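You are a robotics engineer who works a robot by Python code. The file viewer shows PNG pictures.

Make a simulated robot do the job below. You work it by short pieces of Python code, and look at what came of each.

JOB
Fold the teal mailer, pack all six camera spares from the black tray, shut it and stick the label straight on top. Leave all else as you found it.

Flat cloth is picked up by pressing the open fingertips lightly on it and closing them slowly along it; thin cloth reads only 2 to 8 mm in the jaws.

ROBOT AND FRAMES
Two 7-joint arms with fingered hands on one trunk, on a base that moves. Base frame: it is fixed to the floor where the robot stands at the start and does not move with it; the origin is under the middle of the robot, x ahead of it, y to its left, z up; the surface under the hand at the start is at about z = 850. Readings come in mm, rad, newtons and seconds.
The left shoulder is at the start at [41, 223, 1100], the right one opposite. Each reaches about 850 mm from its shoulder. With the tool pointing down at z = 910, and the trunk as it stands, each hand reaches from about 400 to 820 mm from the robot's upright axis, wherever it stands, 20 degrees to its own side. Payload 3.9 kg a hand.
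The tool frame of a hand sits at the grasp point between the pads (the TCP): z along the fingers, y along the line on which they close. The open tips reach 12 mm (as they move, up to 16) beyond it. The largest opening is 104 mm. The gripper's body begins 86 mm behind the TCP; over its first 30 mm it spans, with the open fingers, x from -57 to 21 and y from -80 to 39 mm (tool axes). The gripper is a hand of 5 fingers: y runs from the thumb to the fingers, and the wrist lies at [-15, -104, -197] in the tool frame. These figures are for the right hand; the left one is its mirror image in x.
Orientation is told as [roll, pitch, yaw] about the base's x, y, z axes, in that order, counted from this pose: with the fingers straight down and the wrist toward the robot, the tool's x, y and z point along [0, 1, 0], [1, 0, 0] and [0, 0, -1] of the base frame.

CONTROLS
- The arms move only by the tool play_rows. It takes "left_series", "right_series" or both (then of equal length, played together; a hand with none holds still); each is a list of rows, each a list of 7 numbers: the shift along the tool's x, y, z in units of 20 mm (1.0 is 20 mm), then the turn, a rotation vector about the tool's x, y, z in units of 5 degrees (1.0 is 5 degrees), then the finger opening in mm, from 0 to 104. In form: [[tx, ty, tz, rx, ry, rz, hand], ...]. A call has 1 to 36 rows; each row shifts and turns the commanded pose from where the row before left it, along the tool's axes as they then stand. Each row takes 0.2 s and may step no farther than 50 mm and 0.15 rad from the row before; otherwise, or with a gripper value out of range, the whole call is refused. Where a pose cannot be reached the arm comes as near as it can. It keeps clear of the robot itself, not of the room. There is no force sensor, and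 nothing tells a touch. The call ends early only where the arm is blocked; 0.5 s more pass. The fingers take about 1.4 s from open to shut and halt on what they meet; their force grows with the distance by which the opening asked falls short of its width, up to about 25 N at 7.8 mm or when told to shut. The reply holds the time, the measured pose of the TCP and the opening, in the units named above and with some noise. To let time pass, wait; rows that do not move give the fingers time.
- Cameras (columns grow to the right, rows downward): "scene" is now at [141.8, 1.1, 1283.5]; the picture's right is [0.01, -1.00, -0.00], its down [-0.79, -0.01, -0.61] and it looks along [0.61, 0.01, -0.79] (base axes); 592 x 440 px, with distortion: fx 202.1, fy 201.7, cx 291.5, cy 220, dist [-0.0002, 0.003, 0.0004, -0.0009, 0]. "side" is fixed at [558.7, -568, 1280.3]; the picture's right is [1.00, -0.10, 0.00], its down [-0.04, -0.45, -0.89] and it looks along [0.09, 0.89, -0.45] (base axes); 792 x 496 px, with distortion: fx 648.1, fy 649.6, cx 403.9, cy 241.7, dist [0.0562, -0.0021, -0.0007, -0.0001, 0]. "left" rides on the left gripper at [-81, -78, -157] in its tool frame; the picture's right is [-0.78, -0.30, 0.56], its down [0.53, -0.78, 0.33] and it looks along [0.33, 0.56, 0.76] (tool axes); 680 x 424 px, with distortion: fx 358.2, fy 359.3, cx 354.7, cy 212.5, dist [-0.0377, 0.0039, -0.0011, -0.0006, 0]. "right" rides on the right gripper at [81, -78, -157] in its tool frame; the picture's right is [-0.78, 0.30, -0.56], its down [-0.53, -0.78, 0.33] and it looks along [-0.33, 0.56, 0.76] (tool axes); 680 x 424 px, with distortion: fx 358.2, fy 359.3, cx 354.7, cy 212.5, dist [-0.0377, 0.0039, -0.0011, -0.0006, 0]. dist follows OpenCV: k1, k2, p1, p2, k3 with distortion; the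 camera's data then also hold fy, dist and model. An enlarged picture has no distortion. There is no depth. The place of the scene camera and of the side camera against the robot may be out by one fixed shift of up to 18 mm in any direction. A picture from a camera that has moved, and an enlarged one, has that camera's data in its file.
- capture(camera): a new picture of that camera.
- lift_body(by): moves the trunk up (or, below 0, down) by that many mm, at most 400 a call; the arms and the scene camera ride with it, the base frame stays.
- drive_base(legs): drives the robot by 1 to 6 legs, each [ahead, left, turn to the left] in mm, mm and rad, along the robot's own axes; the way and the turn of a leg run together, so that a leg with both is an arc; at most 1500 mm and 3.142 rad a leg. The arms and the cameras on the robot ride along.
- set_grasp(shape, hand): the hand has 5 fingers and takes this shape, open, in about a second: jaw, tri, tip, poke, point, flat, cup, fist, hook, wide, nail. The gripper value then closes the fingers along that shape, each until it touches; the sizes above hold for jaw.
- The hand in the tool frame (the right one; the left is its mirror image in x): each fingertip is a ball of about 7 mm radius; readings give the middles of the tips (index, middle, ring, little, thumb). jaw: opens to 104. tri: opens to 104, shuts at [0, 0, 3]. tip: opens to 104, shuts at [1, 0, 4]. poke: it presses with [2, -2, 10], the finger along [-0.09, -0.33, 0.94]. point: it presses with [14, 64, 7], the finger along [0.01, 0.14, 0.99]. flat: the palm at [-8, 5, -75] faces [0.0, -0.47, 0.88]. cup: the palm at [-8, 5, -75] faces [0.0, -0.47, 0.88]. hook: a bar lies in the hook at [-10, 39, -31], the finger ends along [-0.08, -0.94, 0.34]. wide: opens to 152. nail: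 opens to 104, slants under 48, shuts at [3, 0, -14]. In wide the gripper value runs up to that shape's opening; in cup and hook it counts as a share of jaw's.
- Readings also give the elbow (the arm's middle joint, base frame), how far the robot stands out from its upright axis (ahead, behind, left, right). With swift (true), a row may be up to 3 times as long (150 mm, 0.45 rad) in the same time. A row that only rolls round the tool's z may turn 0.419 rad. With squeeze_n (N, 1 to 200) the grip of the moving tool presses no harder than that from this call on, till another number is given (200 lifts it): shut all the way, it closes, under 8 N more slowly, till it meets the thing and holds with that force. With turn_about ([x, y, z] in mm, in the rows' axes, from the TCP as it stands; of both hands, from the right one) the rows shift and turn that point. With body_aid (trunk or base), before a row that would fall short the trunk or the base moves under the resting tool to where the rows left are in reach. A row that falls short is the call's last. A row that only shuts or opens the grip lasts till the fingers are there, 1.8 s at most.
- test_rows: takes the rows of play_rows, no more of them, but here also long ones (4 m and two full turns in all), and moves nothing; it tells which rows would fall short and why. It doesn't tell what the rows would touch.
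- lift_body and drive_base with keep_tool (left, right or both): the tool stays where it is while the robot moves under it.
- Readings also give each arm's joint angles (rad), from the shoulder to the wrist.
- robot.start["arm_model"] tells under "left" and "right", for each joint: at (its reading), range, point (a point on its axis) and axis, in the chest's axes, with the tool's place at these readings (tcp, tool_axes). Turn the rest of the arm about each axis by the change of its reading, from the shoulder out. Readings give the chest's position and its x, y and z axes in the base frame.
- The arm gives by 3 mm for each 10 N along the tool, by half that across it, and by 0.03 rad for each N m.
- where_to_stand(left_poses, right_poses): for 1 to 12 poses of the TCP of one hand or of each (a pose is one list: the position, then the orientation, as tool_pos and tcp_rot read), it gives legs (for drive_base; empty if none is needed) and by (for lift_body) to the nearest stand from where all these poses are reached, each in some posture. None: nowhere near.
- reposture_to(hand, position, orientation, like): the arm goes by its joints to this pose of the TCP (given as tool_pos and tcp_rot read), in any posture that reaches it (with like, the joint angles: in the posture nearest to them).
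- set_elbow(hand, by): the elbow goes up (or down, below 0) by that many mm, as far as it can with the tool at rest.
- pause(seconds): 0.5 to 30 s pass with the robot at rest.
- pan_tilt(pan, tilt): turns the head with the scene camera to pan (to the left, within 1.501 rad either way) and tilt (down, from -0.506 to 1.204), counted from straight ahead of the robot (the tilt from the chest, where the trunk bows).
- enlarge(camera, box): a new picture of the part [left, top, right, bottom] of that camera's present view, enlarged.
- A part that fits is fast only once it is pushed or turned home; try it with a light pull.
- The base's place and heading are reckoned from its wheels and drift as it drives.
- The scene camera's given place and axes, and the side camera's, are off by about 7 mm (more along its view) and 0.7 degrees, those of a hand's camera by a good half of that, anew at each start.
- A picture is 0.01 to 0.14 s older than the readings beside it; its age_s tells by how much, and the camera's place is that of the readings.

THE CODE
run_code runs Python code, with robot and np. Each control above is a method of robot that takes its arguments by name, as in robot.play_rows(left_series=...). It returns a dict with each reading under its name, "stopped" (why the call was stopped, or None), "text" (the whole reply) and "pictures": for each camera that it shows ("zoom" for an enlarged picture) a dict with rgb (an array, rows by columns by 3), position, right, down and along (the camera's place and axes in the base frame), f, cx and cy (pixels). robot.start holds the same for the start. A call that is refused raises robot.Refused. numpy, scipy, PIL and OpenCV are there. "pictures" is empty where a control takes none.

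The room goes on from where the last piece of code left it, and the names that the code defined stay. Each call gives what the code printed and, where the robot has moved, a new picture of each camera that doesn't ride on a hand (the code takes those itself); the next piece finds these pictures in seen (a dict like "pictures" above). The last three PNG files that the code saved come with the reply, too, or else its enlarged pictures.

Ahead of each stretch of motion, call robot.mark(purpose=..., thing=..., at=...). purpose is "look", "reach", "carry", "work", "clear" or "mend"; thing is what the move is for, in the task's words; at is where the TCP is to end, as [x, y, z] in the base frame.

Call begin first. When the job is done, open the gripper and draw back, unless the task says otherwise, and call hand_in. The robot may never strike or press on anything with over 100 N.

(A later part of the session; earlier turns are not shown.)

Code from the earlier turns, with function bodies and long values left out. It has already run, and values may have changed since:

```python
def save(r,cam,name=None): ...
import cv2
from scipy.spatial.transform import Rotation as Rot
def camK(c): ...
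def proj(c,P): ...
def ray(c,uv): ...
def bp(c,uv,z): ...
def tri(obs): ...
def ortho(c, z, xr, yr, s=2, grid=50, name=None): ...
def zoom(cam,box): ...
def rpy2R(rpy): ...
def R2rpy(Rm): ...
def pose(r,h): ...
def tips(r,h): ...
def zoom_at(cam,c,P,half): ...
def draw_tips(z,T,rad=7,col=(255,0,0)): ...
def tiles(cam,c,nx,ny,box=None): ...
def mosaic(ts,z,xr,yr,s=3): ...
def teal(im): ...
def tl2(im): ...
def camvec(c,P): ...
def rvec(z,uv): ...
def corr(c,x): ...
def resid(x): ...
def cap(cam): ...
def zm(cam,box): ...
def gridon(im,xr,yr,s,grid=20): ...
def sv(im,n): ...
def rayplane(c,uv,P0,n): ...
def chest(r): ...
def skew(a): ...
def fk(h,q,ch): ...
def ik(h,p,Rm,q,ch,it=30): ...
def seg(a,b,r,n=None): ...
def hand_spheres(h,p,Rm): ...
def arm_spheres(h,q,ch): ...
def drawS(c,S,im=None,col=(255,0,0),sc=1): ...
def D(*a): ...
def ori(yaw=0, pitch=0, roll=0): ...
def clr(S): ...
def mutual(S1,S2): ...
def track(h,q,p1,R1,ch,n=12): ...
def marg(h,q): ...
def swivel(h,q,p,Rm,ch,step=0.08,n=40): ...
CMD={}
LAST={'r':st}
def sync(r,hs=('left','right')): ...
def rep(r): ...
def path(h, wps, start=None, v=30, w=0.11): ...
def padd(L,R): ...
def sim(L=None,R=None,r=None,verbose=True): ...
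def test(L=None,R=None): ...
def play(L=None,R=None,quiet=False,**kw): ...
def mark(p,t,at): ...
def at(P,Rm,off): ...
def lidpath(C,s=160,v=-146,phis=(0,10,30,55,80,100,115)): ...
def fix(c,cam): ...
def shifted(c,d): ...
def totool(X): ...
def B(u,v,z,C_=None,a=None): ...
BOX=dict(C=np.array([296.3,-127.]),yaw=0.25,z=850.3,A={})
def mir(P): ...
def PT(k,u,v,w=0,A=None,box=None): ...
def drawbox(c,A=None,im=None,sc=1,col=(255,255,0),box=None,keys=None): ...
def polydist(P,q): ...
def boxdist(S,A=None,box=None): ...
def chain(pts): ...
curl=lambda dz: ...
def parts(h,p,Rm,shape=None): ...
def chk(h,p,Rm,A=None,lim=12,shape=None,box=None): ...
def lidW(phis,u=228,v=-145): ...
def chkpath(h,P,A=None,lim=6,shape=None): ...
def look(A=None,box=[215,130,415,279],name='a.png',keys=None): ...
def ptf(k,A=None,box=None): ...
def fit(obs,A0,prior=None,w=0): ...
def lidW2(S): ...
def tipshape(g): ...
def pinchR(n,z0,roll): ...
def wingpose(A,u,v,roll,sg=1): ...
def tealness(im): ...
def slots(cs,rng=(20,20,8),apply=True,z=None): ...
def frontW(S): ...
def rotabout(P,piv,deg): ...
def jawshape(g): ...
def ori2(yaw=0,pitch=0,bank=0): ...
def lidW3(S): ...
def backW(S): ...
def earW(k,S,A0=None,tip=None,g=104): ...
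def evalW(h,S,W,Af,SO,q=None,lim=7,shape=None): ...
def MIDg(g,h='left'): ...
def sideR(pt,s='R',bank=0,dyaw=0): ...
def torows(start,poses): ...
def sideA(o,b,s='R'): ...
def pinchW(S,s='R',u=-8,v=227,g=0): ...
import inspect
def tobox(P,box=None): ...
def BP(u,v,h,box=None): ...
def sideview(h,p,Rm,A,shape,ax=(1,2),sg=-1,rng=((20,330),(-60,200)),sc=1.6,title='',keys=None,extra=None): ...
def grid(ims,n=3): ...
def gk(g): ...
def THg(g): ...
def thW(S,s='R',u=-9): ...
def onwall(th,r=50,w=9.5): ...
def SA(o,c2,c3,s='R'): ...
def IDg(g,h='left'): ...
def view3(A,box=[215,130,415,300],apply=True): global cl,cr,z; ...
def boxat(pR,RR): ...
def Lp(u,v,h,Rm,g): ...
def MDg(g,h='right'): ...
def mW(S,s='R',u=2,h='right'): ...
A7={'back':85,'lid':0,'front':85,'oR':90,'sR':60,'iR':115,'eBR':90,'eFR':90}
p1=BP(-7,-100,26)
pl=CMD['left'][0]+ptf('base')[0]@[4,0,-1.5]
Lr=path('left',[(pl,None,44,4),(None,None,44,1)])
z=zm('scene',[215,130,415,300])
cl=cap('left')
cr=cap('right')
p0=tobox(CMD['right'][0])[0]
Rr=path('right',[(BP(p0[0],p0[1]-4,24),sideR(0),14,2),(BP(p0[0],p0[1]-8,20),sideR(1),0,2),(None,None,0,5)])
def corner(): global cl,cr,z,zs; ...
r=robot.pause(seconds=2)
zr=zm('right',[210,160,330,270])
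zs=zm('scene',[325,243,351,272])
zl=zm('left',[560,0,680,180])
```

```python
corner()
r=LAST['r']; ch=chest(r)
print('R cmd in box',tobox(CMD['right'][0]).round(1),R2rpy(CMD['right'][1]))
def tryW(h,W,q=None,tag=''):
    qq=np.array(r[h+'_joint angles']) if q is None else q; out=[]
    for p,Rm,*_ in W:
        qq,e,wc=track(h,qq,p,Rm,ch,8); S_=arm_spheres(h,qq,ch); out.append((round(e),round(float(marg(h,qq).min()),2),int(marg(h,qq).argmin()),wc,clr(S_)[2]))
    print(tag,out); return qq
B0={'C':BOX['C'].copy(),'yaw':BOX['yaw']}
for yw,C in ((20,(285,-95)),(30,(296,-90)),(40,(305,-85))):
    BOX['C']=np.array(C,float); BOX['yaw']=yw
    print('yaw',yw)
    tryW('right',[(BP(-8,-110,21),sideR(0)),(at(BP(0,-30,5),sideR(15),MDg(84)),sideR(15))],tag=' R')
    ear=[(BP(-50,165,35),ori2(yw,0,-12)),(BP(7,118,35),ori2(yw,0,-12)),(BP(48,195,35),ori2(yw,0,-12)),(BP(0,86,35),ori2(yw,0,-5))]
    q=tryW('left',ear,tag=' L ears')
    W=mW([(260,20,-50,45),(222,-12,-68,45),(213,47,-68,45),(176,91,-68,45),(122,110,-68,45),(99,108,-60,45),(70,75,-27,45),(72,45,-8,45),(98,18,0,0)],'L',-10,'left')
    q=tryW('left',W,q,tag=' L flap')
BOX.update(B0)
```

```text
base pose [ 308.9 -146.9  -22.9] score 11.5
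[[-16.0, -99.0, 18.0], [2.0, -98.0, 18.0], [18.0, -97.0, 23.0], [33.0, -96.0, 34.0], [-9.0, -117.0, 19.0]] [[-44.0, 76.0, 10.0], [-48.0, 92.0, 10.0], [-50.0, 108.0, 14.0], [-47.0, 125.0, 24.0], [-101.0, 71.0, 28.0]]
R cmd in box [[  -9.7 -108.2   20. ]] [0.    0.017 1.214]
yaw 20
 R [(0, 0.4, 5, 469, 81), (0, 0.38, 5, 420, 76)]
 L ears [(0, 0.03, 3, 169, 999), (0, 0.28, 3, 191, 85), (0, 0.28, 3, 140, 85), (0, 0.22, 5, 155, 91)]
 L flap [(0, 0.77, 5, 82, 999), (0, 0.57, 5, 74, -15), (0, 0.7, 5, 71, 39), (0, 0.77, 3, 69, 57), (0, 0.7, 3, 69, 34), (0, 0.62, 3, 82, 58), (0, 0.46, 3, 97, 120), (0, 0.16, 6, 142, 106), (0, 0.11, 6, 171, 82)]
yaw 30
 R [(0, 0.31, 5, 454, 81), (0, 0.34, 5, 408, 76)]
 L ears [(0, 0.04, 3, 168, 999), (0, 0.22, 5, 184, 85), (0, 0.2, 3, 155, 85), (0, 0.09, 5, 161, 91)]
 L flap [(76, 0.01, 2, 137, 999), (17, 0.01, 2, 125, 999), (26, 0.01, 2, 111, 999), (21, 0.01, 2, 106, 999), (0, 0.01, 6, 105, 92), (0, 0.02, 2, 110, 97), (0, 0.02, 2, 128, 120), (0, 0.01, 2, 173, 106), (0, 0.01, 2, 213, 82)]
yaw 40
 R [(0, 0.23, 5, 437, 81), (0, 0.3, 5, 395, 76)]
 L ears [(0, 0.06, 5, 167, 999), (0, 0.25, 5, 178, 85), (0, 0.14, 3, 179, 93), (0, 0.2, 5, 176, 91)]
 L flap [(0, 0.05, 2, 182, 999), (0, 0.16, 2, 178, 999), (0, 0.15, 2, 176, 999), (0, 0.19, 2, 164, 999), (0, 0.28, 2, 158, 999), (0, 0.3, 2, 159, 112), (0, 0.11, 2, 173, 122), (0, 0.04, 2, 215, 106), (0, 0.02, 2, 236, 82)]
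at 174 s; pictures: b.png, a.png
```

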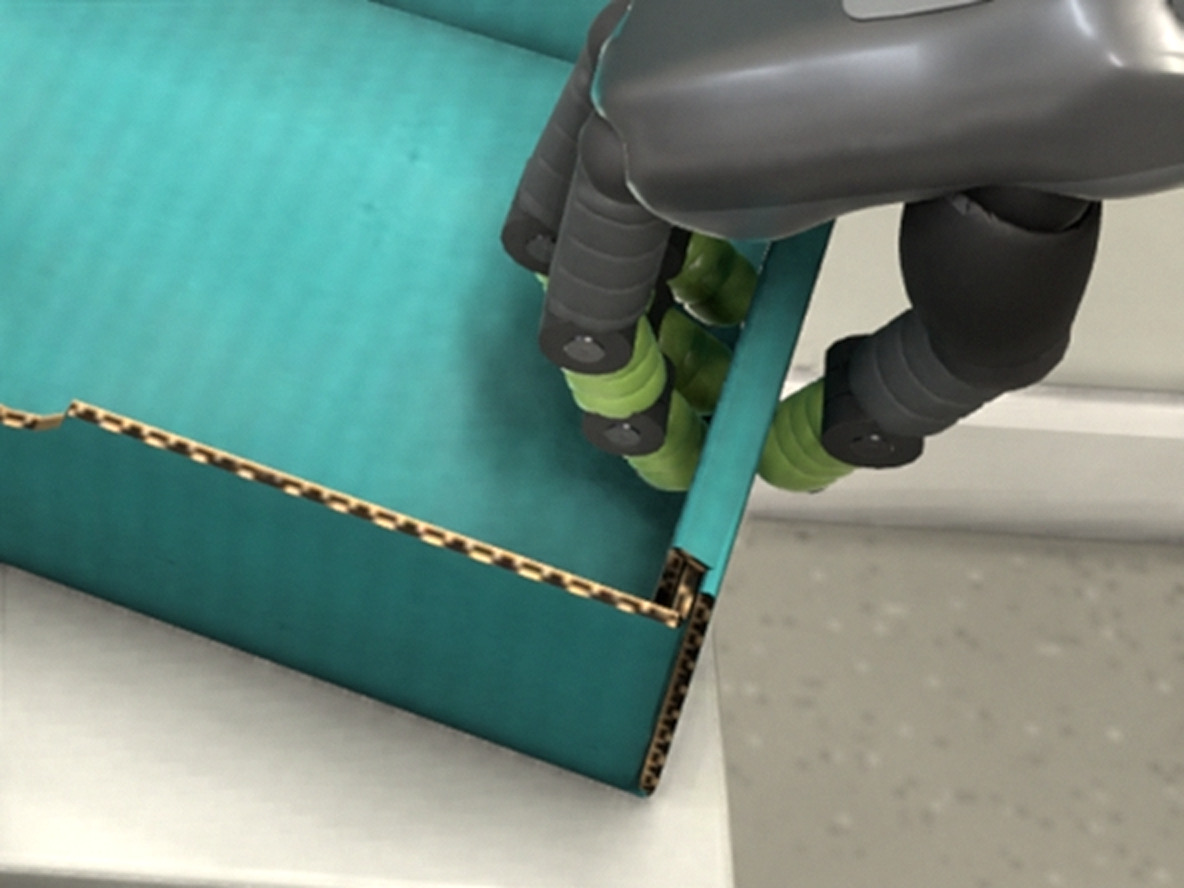

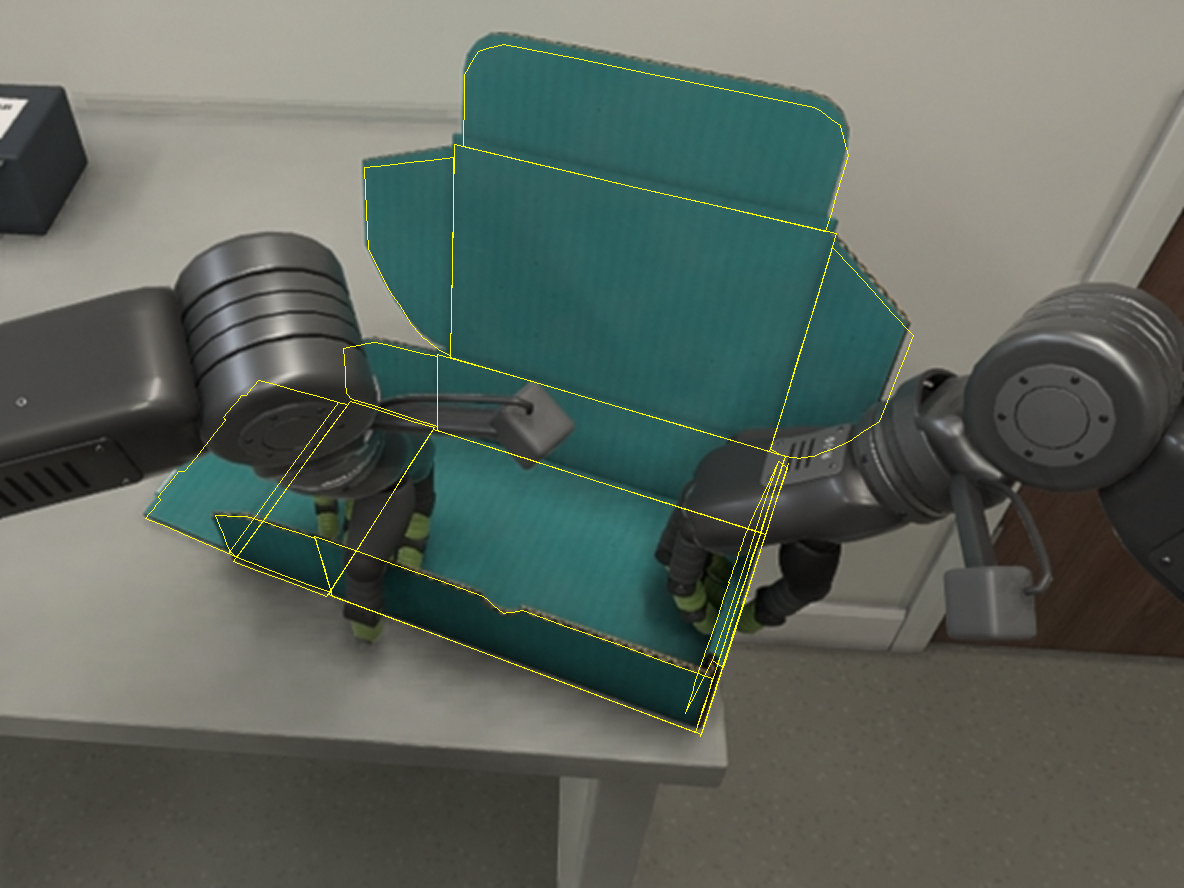

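```python
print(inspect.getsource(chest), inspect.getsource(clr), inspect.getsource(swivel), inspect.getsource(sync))
def tryC(h,W,ch,q=None,tag=''):
    qq=np.array(LAST['r'][h+'_joint angles']) if q is None else q; out=[]
    for p,Rm,*_ in W:
        qq,e,wc=track(h,qq,p,Rm,ch,8); S_=arm_spheres(h,qq,ch); out.append('%d/%.2f(%d)/c%d/t%d'%(round(e),marg(h,qq).min(),marg(h,qq).argmin(),wc,min(clr(S_)[2],200)))
    print(tag,' '.join(out)); return qq
ch0=chest(r); print(ch0)
```

```text
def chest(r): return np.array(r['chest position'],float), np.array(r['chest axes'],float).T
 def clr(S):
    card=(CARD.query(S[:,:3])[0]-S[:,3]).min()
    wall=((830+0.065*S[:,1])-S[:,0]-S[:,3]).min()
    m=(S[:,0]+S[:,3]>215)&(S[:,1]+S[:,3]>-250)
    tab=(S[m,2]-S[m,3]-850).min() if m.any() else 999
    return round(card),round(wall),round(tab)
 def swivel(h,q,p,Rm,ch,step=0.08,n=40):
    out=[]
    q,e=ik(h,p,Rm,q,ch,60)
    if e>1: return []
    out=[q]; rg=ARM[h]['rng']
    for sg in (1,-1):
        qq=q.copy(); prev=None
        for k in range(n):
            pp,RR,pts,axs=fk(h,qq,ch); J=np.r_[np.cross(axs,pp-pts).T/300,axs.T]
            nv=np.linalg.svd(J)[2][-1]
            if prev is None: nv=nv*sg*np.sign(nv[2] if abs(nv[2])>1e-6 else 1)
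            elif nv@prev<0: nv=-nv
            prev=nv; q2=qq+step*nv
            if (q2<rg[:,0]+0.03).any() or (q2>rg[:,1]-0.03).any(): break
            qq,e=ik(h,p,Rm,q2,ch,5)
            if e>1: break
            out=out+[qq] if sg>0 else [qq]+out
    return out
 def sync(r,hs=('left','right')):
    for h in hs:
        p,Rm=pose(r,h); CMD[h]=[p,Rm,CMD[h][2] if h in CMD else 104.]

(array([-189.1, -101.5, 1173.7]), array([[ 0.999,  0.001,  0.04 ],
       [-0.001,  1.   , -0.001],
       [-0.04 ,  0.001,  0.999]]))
at 174 s; pictures: none, as the robot has not moved
```

```python
def flapW(u=-10): return mW([(262,25,-50,45),(222,-12,-68,45),(213,47,-68,45),(176,91,-68,45),(122,110,-68,45),(99,108,-60,45),(70,75,-27,45),(72,45,-8,45),(98,18,0,0)],'L',u,'left')
for dch in ((0,0,0),(-100,0,0),(0,0,95)):
  ch=(ch0[0]+dch,ch0[1]); print('chest',dch)
  for yw,C in ((20,(280,-110)),(30,(292,-100))):
    BOX['C']=np.array(C,float); BOX['yaw']=yw
    print(' yaw',yw)
    tryC('right',[(BP(-8,-110,21),sideR(0)),(at(BP(0,-30,5),sideR(15),MDg(84)),sideR(15))],ch,tag='  R')
    for dy in (0,):
        ear=[(BP(-50,165,35),ori2(yw+dy,0,-12)),(BP(7,118,35),ori2(yw+dy,0,-12)),(BP(48,195,35),ori2(yw+dy,0,-12)),(BP(0,86,35),ori2(yw+dy,0,-5))]
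        q=tryC('left',ear,ch,tag='  L ears')
    q=tryC('left',flapW(-20),ch,q,tag='  L flap')
BOX.update(B0)
```

```text
chest (0, 0, 0)
 yaw 20
  R 0/0.39(5)/c484/t81 0/0.37(5)/c435/t76
  L ears 0/0.03(3)/c168/t200 0/0.28(3)/c188/t85 0/0.26(3)/c156/t85 0/0.19(5)/c163/t91
  L flap 0/0.76(3)/c103/t200 0/0.61(5)/c92/t200 0/0.73(5)/c88/t200 0/0.70(3)/c88/t83 0/0.63(3)/c89/t76 0/0.56(3)/c104/t81 0/0.37(6)/c119/t120 0/0.10(6)/c164/t106 0/0.05(6)/c175/t82
 yaw 30
  R 0/0.30(5)/c463/t81 0/0.33(5)/c418/t76
  L ears 0/0.04(5)/c168/t200 0/0.19(5)/c178/t85 0/0.19(3)/c165/t85 0/0.07(5)/c160/t91
  L flap 64/0.01(6)/c165/t200 2/0.01(2)/c142/t200 10/0.01(2)/c127/t200 4/0.01(2)/c122/t200 0/0.07(6)/c121/t107 0/0.10(2)/c128/t105 0/0.05(2)/c146/t120 0/0.03(2)/c193/t106 0/0.02(2)/c228/t82
chest (-100, 0, 0)
 yaw 20
  R 0/0.36(5)/c484/t81 0/0.40(5)/c435/t76
  L ears 0/0.36(3)/c241/t200 0/0.54(5)/c240/t85 0/0.63(3)/c156/t85 0/0.41(5)/c171/t91
  L flap 0/1.00(5)/c103/t200 0/0.72(5)/c87/t200 0/0.87(5)/c80/t200 0/1.03(3)/c81/t83 0/0.98(3)/c91/t77 0/0.91(3)/c107/t81 0/0.78(3)/c129/t120 0/0.46(2)/c166/t106 0/0.35(2)/c194/t82
 yaw 30
  R 22/0.10(3)/c464/t86 0/0.35(3)/c418/t76
  L ears 0/0.27(5)/c250/t200 0/0.40(5)/c245/t85 0/0.54(5)/c165/t85 0/0.29(5)/c179/t91
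  L flap 0/0.78(3)/c153/t200 0/0.78(5)/c145/t200 0/0.87(1)/c146/t200 0/0.81(3)/c144/t200 0/0.80(3)/c142/t107 0/0.74(3)/c146/t105 0/0.24(6)/c155/t120 0/0.04(6)/c191/t106 0/0.02(6)/c215/t82
chest (0, 0, 95)
 yaw 20
  R 0/0.52(5)/c484/t81 0/0.53(5)/c435/t76
  L ears 0/0.21(3)/c211/t200 0/0.43(3)/c221/t85 0/0.42(3)/c156/t85 0/0.37(5)/c171/t91
  L flap 88/0.01(2)/c93/t200 68/0.01(2)/c70/t200 59/0.01(2)/c64/t200 51/0.01(2)/c63/t97 35/0.01(2)/c72/t17 30/0.01(2)/c94/t48 0/0.02(2)/c115/t120 0/0.02(2)/c165/t106 0/0.01(2)/c195/t82
 yaw 30
  R 0/0.43(5)/c463/t81 0/0.49(5)/c418/t76
  L ears 0/0.22(3)/c212/t200 0/0.38(5)/c223/t85 0/0.35(3)/c165/t85 0/0.25(5)/c179/t91
  L flap 16/0.01(2)/c153/t200 13/0.01(2)/c140/t200 0/0.01(2)/c128/t200 0/0.01(2)/c122/t200 0/0.07(2)/c121/t107 0/0.06(2)/c128/t105 0/0.03(2)/c146/t120 0/0.02(2)/c192/t106 0/0.02(2)/c221/t82
at 174 s; pictures: none, as the robot has not moved
```

```python
p1=CMD['right'][0]+[0,0,-9]
Rr=path('right',[(p1,None,0,4),(None,None,0,2)])
mark('work','press the right inner wall of the mailer down into its slots',p1)
r=play(R=Rr); print(r['right_fingertips']); print(r['text'][:300])
def tabview():
    zr=zm('right',[230,140,350,250]); sv(cv2.resize(np.clip(zr['rgb']*1.8,0,255).astype(np.uint8),None,fx=2,fy=2,interpolation=cv2.INTER_CUBIC),'a.png')
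    zs=zm('scene',[325,243,351,272]); sv(cv2.resize(np.clip(zs['rgb']*2.0,0,255).astype(np.uint8),None,fx=2,fy=2,interpolation=cv2.INTER_CUBIC),'b.png')
    zl=zm('left',[600,20,680,120]); sv(cv2.resize(np.clip(zl['rgb']*2.2,0,255).astype(np.uint8),None,fx=2,fy=2,interpolation=cv2.INTER_CUBIC),'c.png')
tabview()
```

```text
t 175.3 stopped None
  left [271.8 -48.8 872.8] err [ 1.2 -1.   1.7] [-0.1 -0.7  0.2] g 44.8 q [1.25, 0.49, -1.38, 1.83, 0.95, -1.49, 1.08] clr (166, 500, 78)
  right [ 257.3 -243.9  869.3] err [-0.5 -1.1  7.5] [ 0.  -0.6  0.1] g 10.4 q [0.71, 0.75, -0.71, 1.9, 1.27, -1.3, -0.43] clr (526, 499, 80)
[[4.6, 10.1, 2.2], [-10.3, 9.1, 3.2], [-26.3, 10.3, -1.6], [-42.4, 11.6, -12.5], [0.3, -8.0, 1.8]]
clock: 175.3
left_tool_pos: [271.8, -48.8, 872.8]
left_tcp_rot: [0.0, 0.285, -0.209]
left_grip_width: 44.8
left_shape: jaw
left_fingertips: [[-5.5, 29.8, 4.0], [11.3, 29.0, 3.8], [27.8, 28.4, -0.1], [43.3, 31.6, -11.4], [0.5, -29.9, 2.9]]
left_joint angles: [1.25, 0.494, -1.384, 1.831, 0.949, -1.489
at 175 s; pictures: scene, side, a.png, b.png, c.png
```

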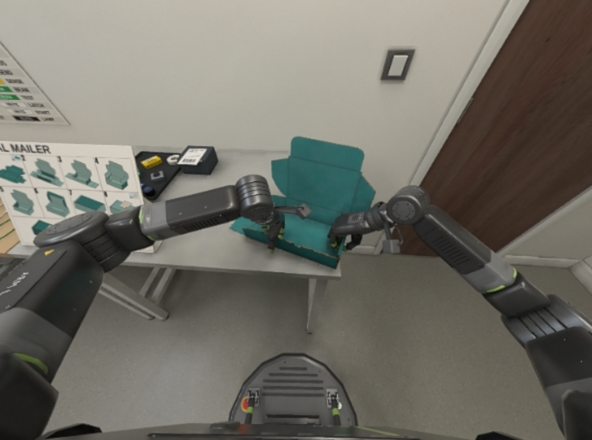

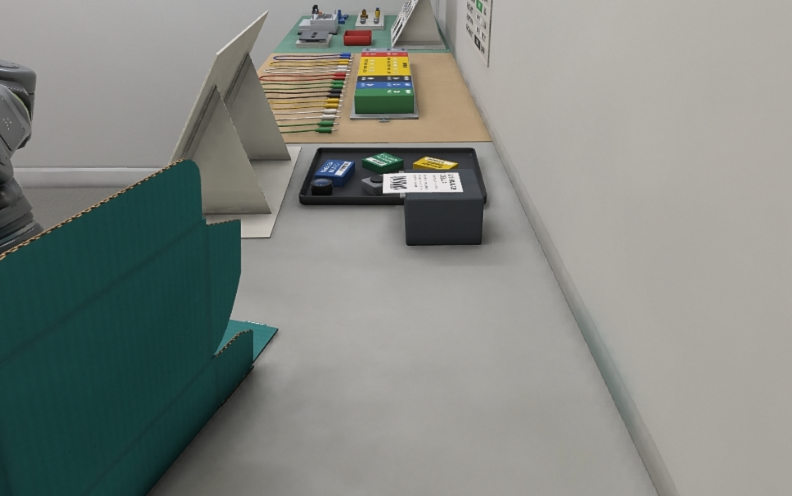

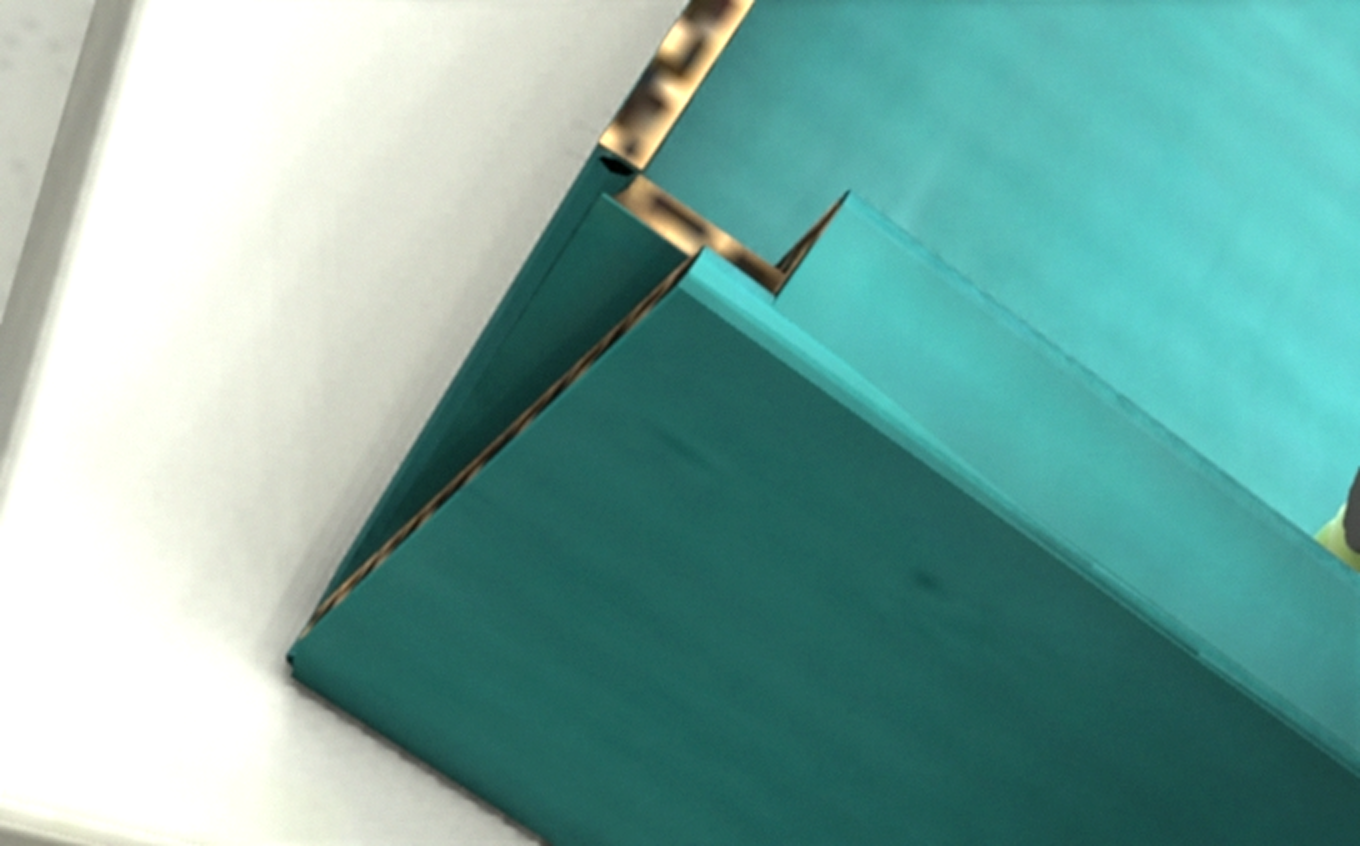

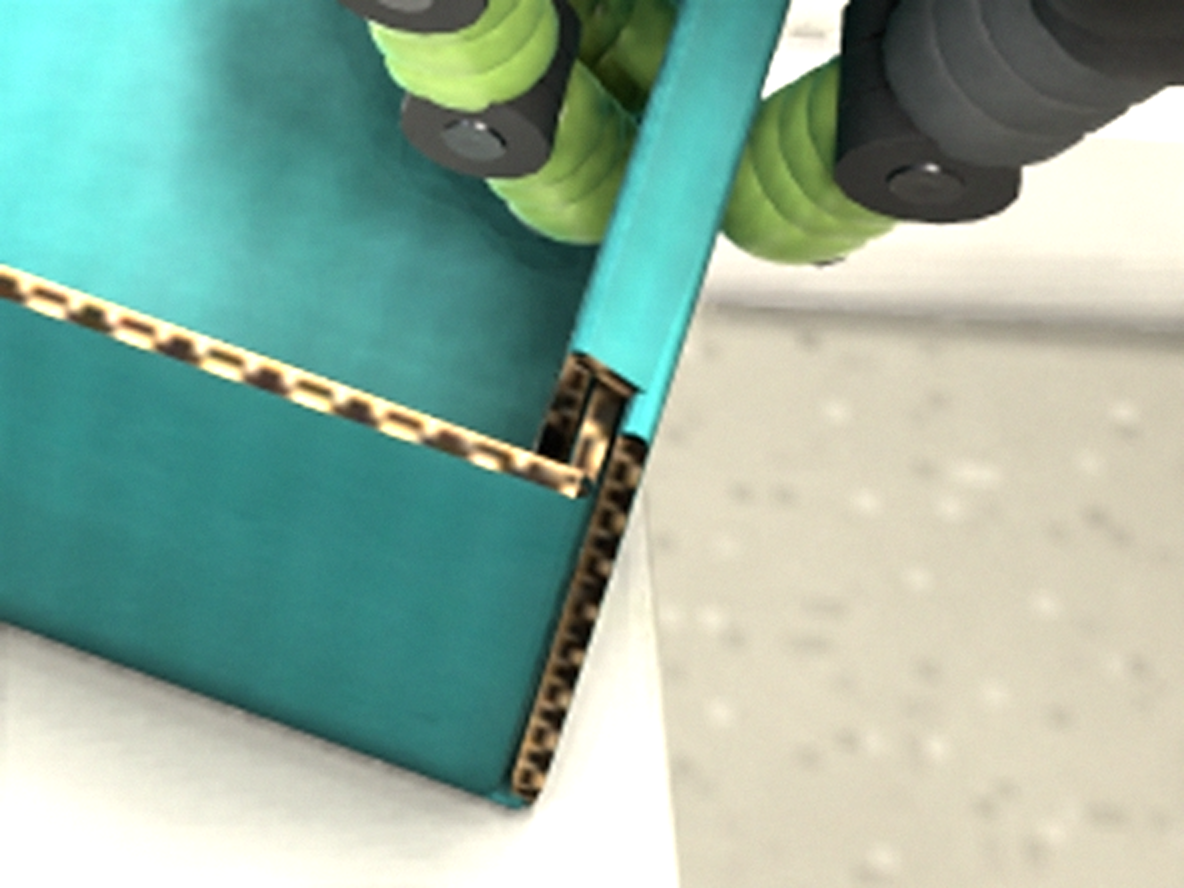

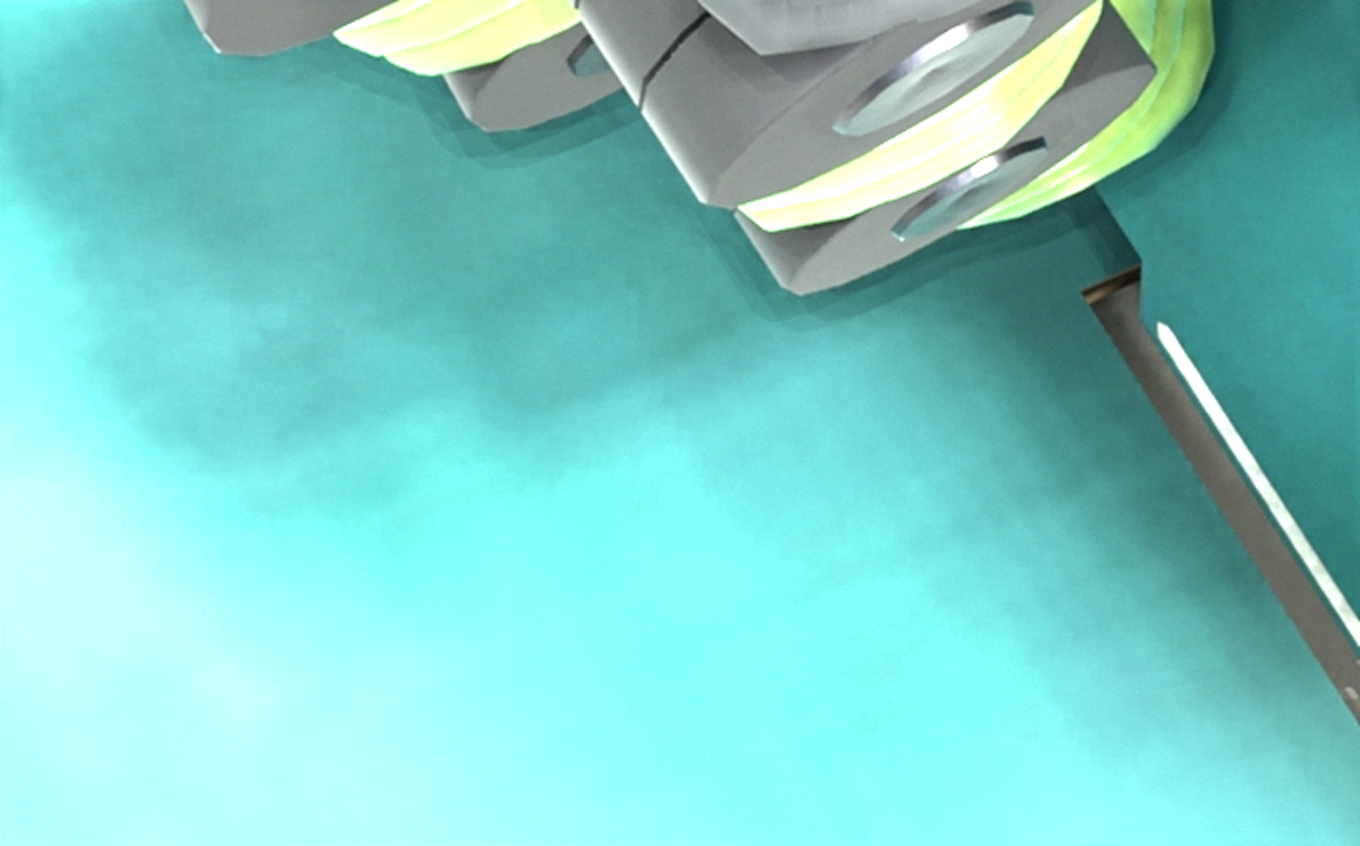

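```python
p1=CMD['right'][0]+[0,0,-5]
R1=Rot.from_rotvec(ptf('base')[0]@[-np.radians(7),0,0]).as_matrix()@CMD['right'][1]
print(R2rpy(R1))
Rr=path('right',[(p1,R1,0,4),(None,None,0,6)])
mark('work','press the right inner wall of the mailer down into its slots',p1)
r=play(R=Rr); print(r['right_fingertips'],tobox(tips(r,'right')).round(1))
tabview()
```

```text
[0.005 0.14  1.214]
t 177.4 stopped None
  left [272.2 -49.2 872.9] err [ 1.6 -1.4  1.8] [-0.1 -0.5  0.2] g 45.2 q [1.25, 0.49, -1.39, 1.83, 0.95, -1.49, 1.08] clr (166, 501, 76)
  right [ 258.  -243.8  867.4] err [ 0.2 -1.  10.6] [ 0.4 -0.8  0. ] g 11.2 q [0.79, 0.7, -0.78, 1.87, 1.21, -1.4, -0.37] clr (516, 495, 76)
[[6.5, 8.6, 1.7], [-10.4, 9.4, 1.2], [-27.1, 8.2, -1.0], [-42.4, 11.6, -12.5], [0.2, -9.3, 0.7]] [[ -16.  -101.    13.8]
 [   0.9  -99.5   14.3]
 [  17.6  -99.7   16.7]
 [  32.6  -94.2   27.8]
 [  -9.  -118.4   17.1]]
at 177 s; pictures: scene, side, a.png, b.png, c.png
```

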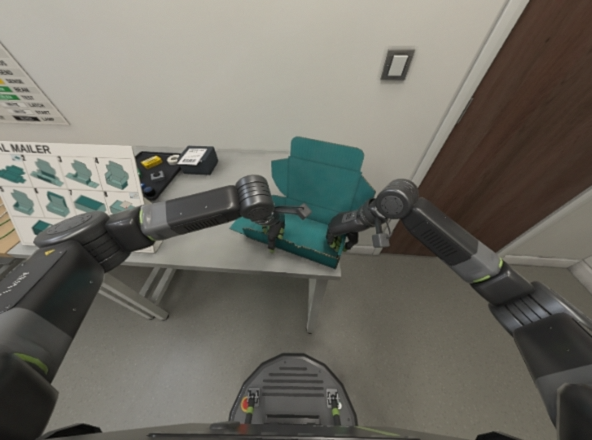

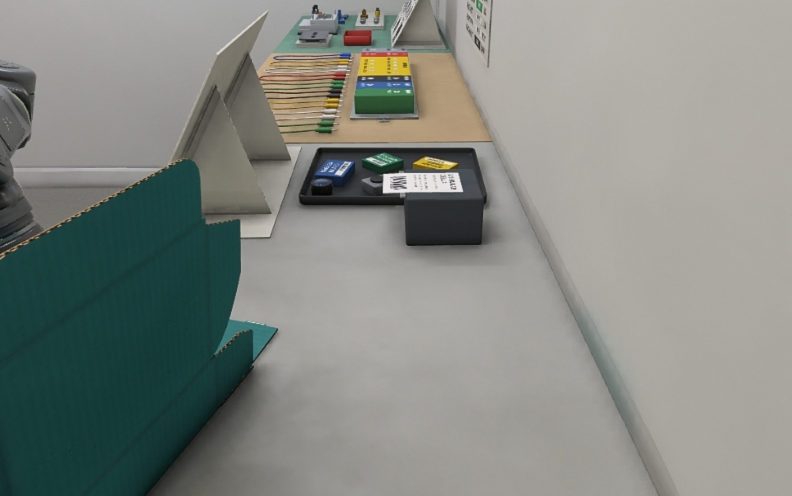

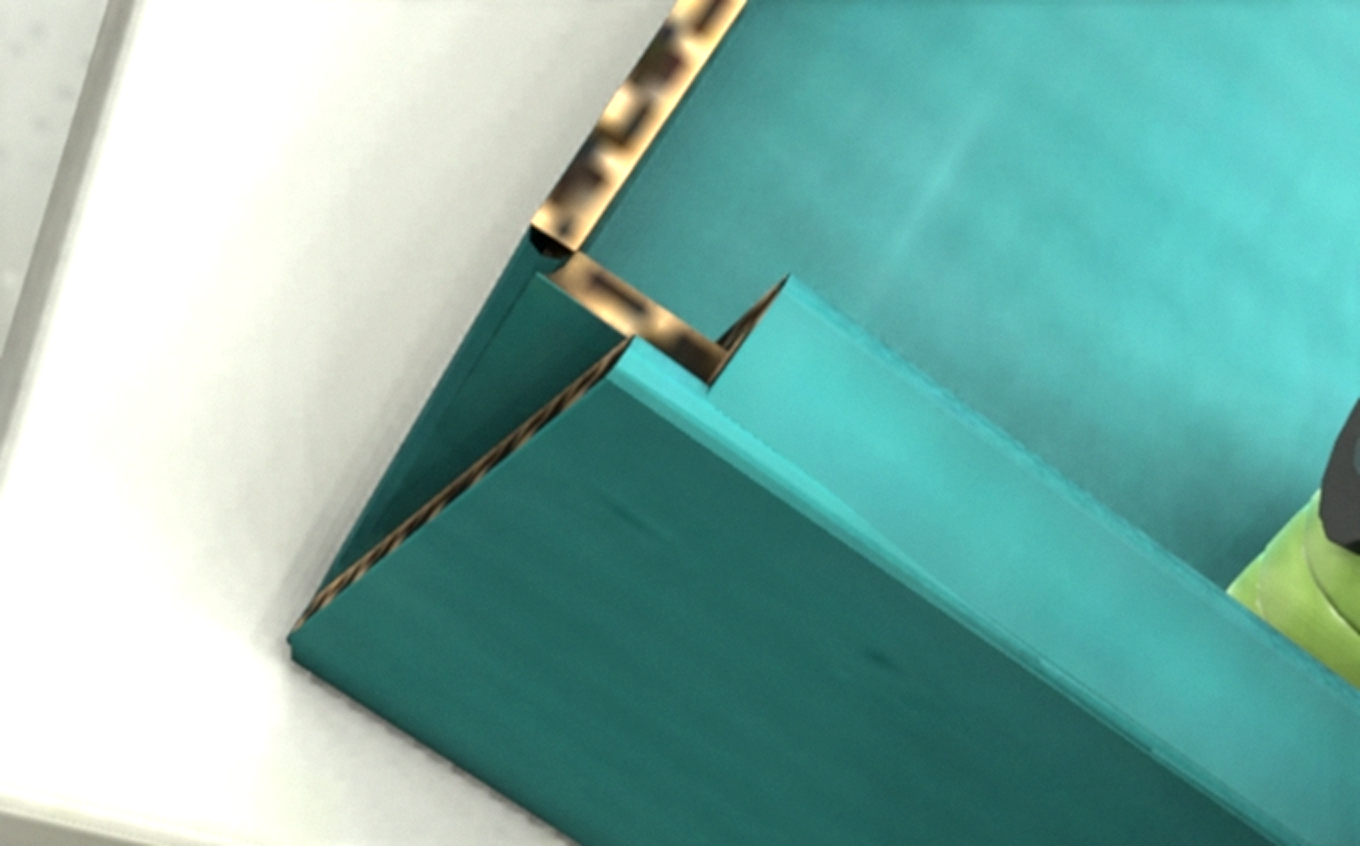

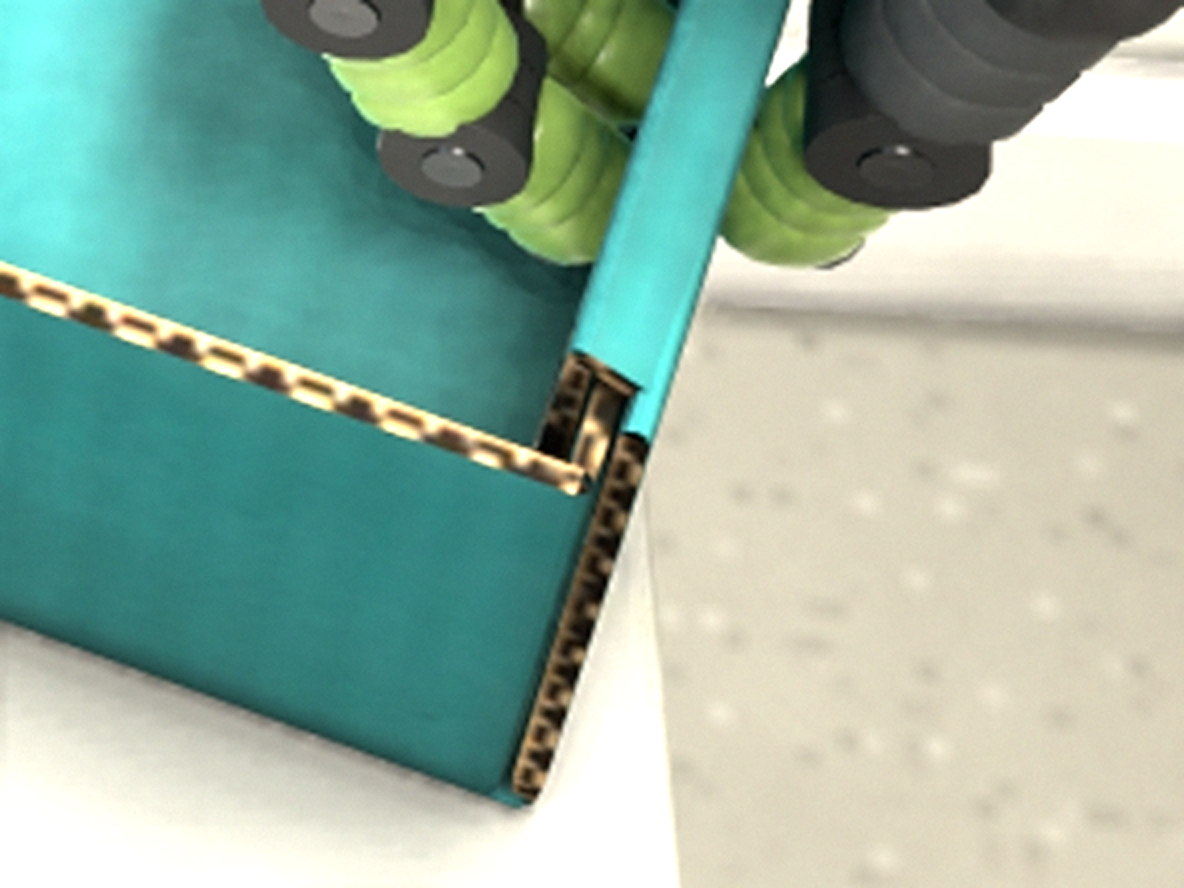

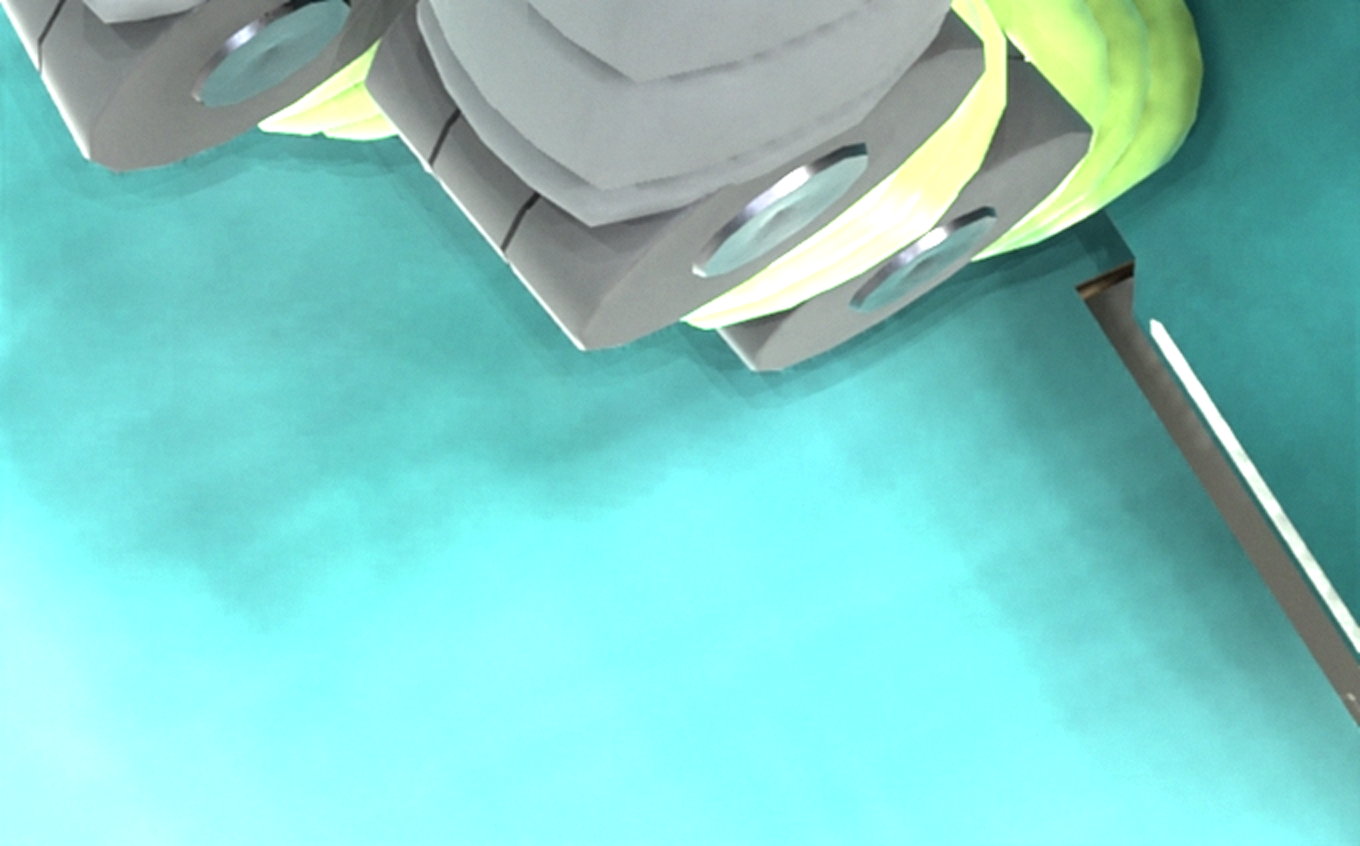

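```python
zl=zm('left',[600,20,680,120]); zr=zm('right',[230,140,350,250]); zs=zm('scene',[325,243,351,272])
def jac(c,P,sc=2):
    u0=proj(c,P)[0]; Rm=ptf('base')[0]
    return np.array([(proj(c,P+Rm[:,i])[0]-u0)*sc for i in range(3)]).T,(u0+0.5)*sc-0.5
J,u0=jac(zl,BP(-24,-104.3,1.35)); print('left J',J.round(1),u0.round())
ref=np.array([1075,287.])
for nm,px,du in (('shoulder',(1135,260),None),('tab tip',(1137,315),None)):
    for dv in (-1,-2.3):
        x=np.linalg.solve(J[:,[0,2]],np.array(px)-ref-J[:,1]*dv); print(nm,'dv',dv,'du,dh',x.round(1))
J,u0=jac(zr,BP(-73,-112,64)); print('right J',J.round(1),u0.round())
d=np.array([790,273.])-[708,392]; print('spine dv,dh',np.linalg.solve(J[:,[1,2]],d).round(1))
d=np.array([532,226.])-[610,376]; print('front top outer vs outer wall top: du,dv (dh=0.5)',np.linalg.solve(J[:,[0,1]],d-J[:,2]*0.5).round(1))
J,u0=jac(zs,BP(-73,-112,64)); print('scene J',J.round(1))
d=np.array([578,352.])-[643,390]; print('spine dv,dh',np.linalg.solve(J[:,[1,2]],d).round(1))
```

```text
left J [[ -9.6 -22.6   7.4]
 [-15.2  10.   -9.7]] [1067.  286.]
shoulder dv -1 du,dh [-1.1  3.6]
shoulder dv -2.3 du,dh [-0.2  0.8]
tab tip dv -1 du,dh [-3.2  1.1]
tab tip dv -2.3 du,dh [-2.3 -1.6]
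right J [[ 17.7  10.7   7.2]
 [ 12.6 -16.3  -6.1]] [581. 363.]
spine dv,dh [6.9 1.2]
front top outer vs outer wall top: du,dv (dh=0.5) [-6.8  3.7]
scene J [[  3.1 -11.7   2. ]
 [ -9.6  -4.2  -6.2]]
spine dv,dh [5.9 2.1]
at 177 s; pictures: 382_zoom.png, 383_zoom.png, 384_zoom.png
```

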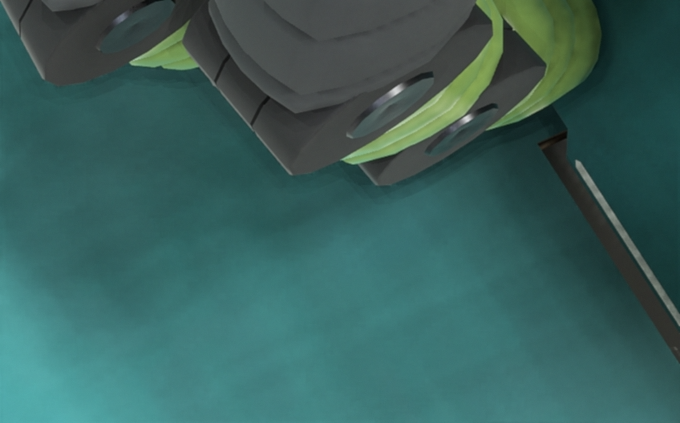

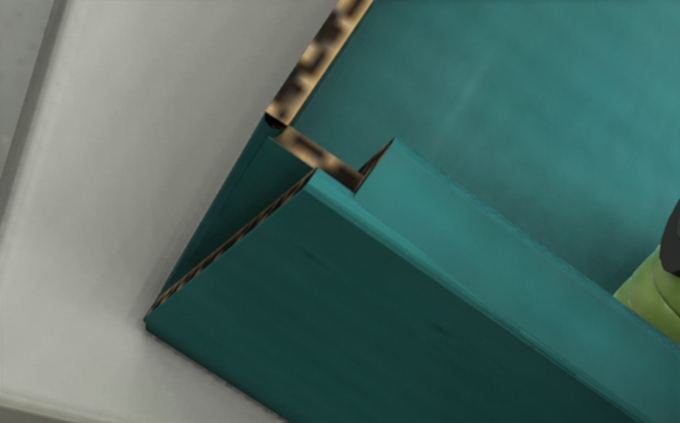

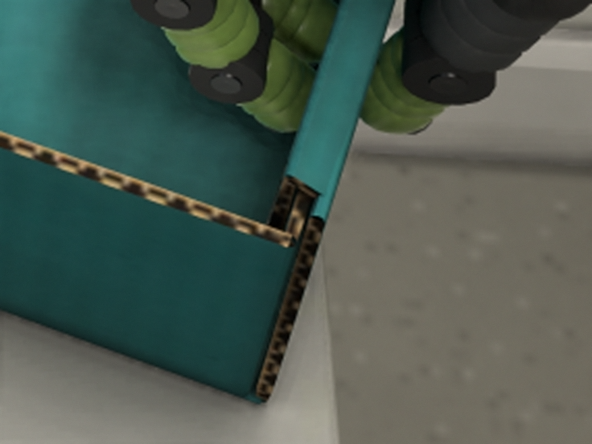

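```python
pa,_=pose(r,'right'); p1=np.r_[CMD['right'][0][:2],pa[2]+3]
CMD['right'][2]=11
Rr=path('right',[(p1,None,14,2),(p1+[0,0,2],None,28,2),(None,None,28,2)])
mark('work','check that the right inner wall of the mailer holds in its slots',p1)
r=play(R=Rr); print(r['right_fingertips'],tobox(tips(r,'right')).round(1))
tabview()
```

```text
t 179.3 stopped None
  left [271.8 -49.1 872.3] err [ 1.2 -1.3  1.2] [-0.2 -0.4 -0. ] g 44.5 q [1.25, 0.49, -1.38, 1.83, 0.95, -1.49, 1.08] clr (165, 499, 77)
  right [ 258.3 -242.5  872.5] err [0.5 0.3 0.1] [-0.  -0.1 -0.1] g 27.2 q [0.8, 0.7, -0.78, 1.88, 1.22, -1.43, -0.36] clr (516, 495, 80)
[[6.0, 21.7, 3.8], [-10.3, 22.2, 3.9], [-26.7, 21.5, 0.1], [-42.9, 22.6, -11.9], [-0.4, -22.7, 3.1]] [[ -16.3  -87.1   14.9]
 [  -0.   -85.9   14.7]
 [  16.4  -85.4   18.5]
 [  32.5  -82.    30.2]
 [  -8.  -130.6   21.8]]
at 179 s; pictures: scene, side, a.png, b.png, c.png
```

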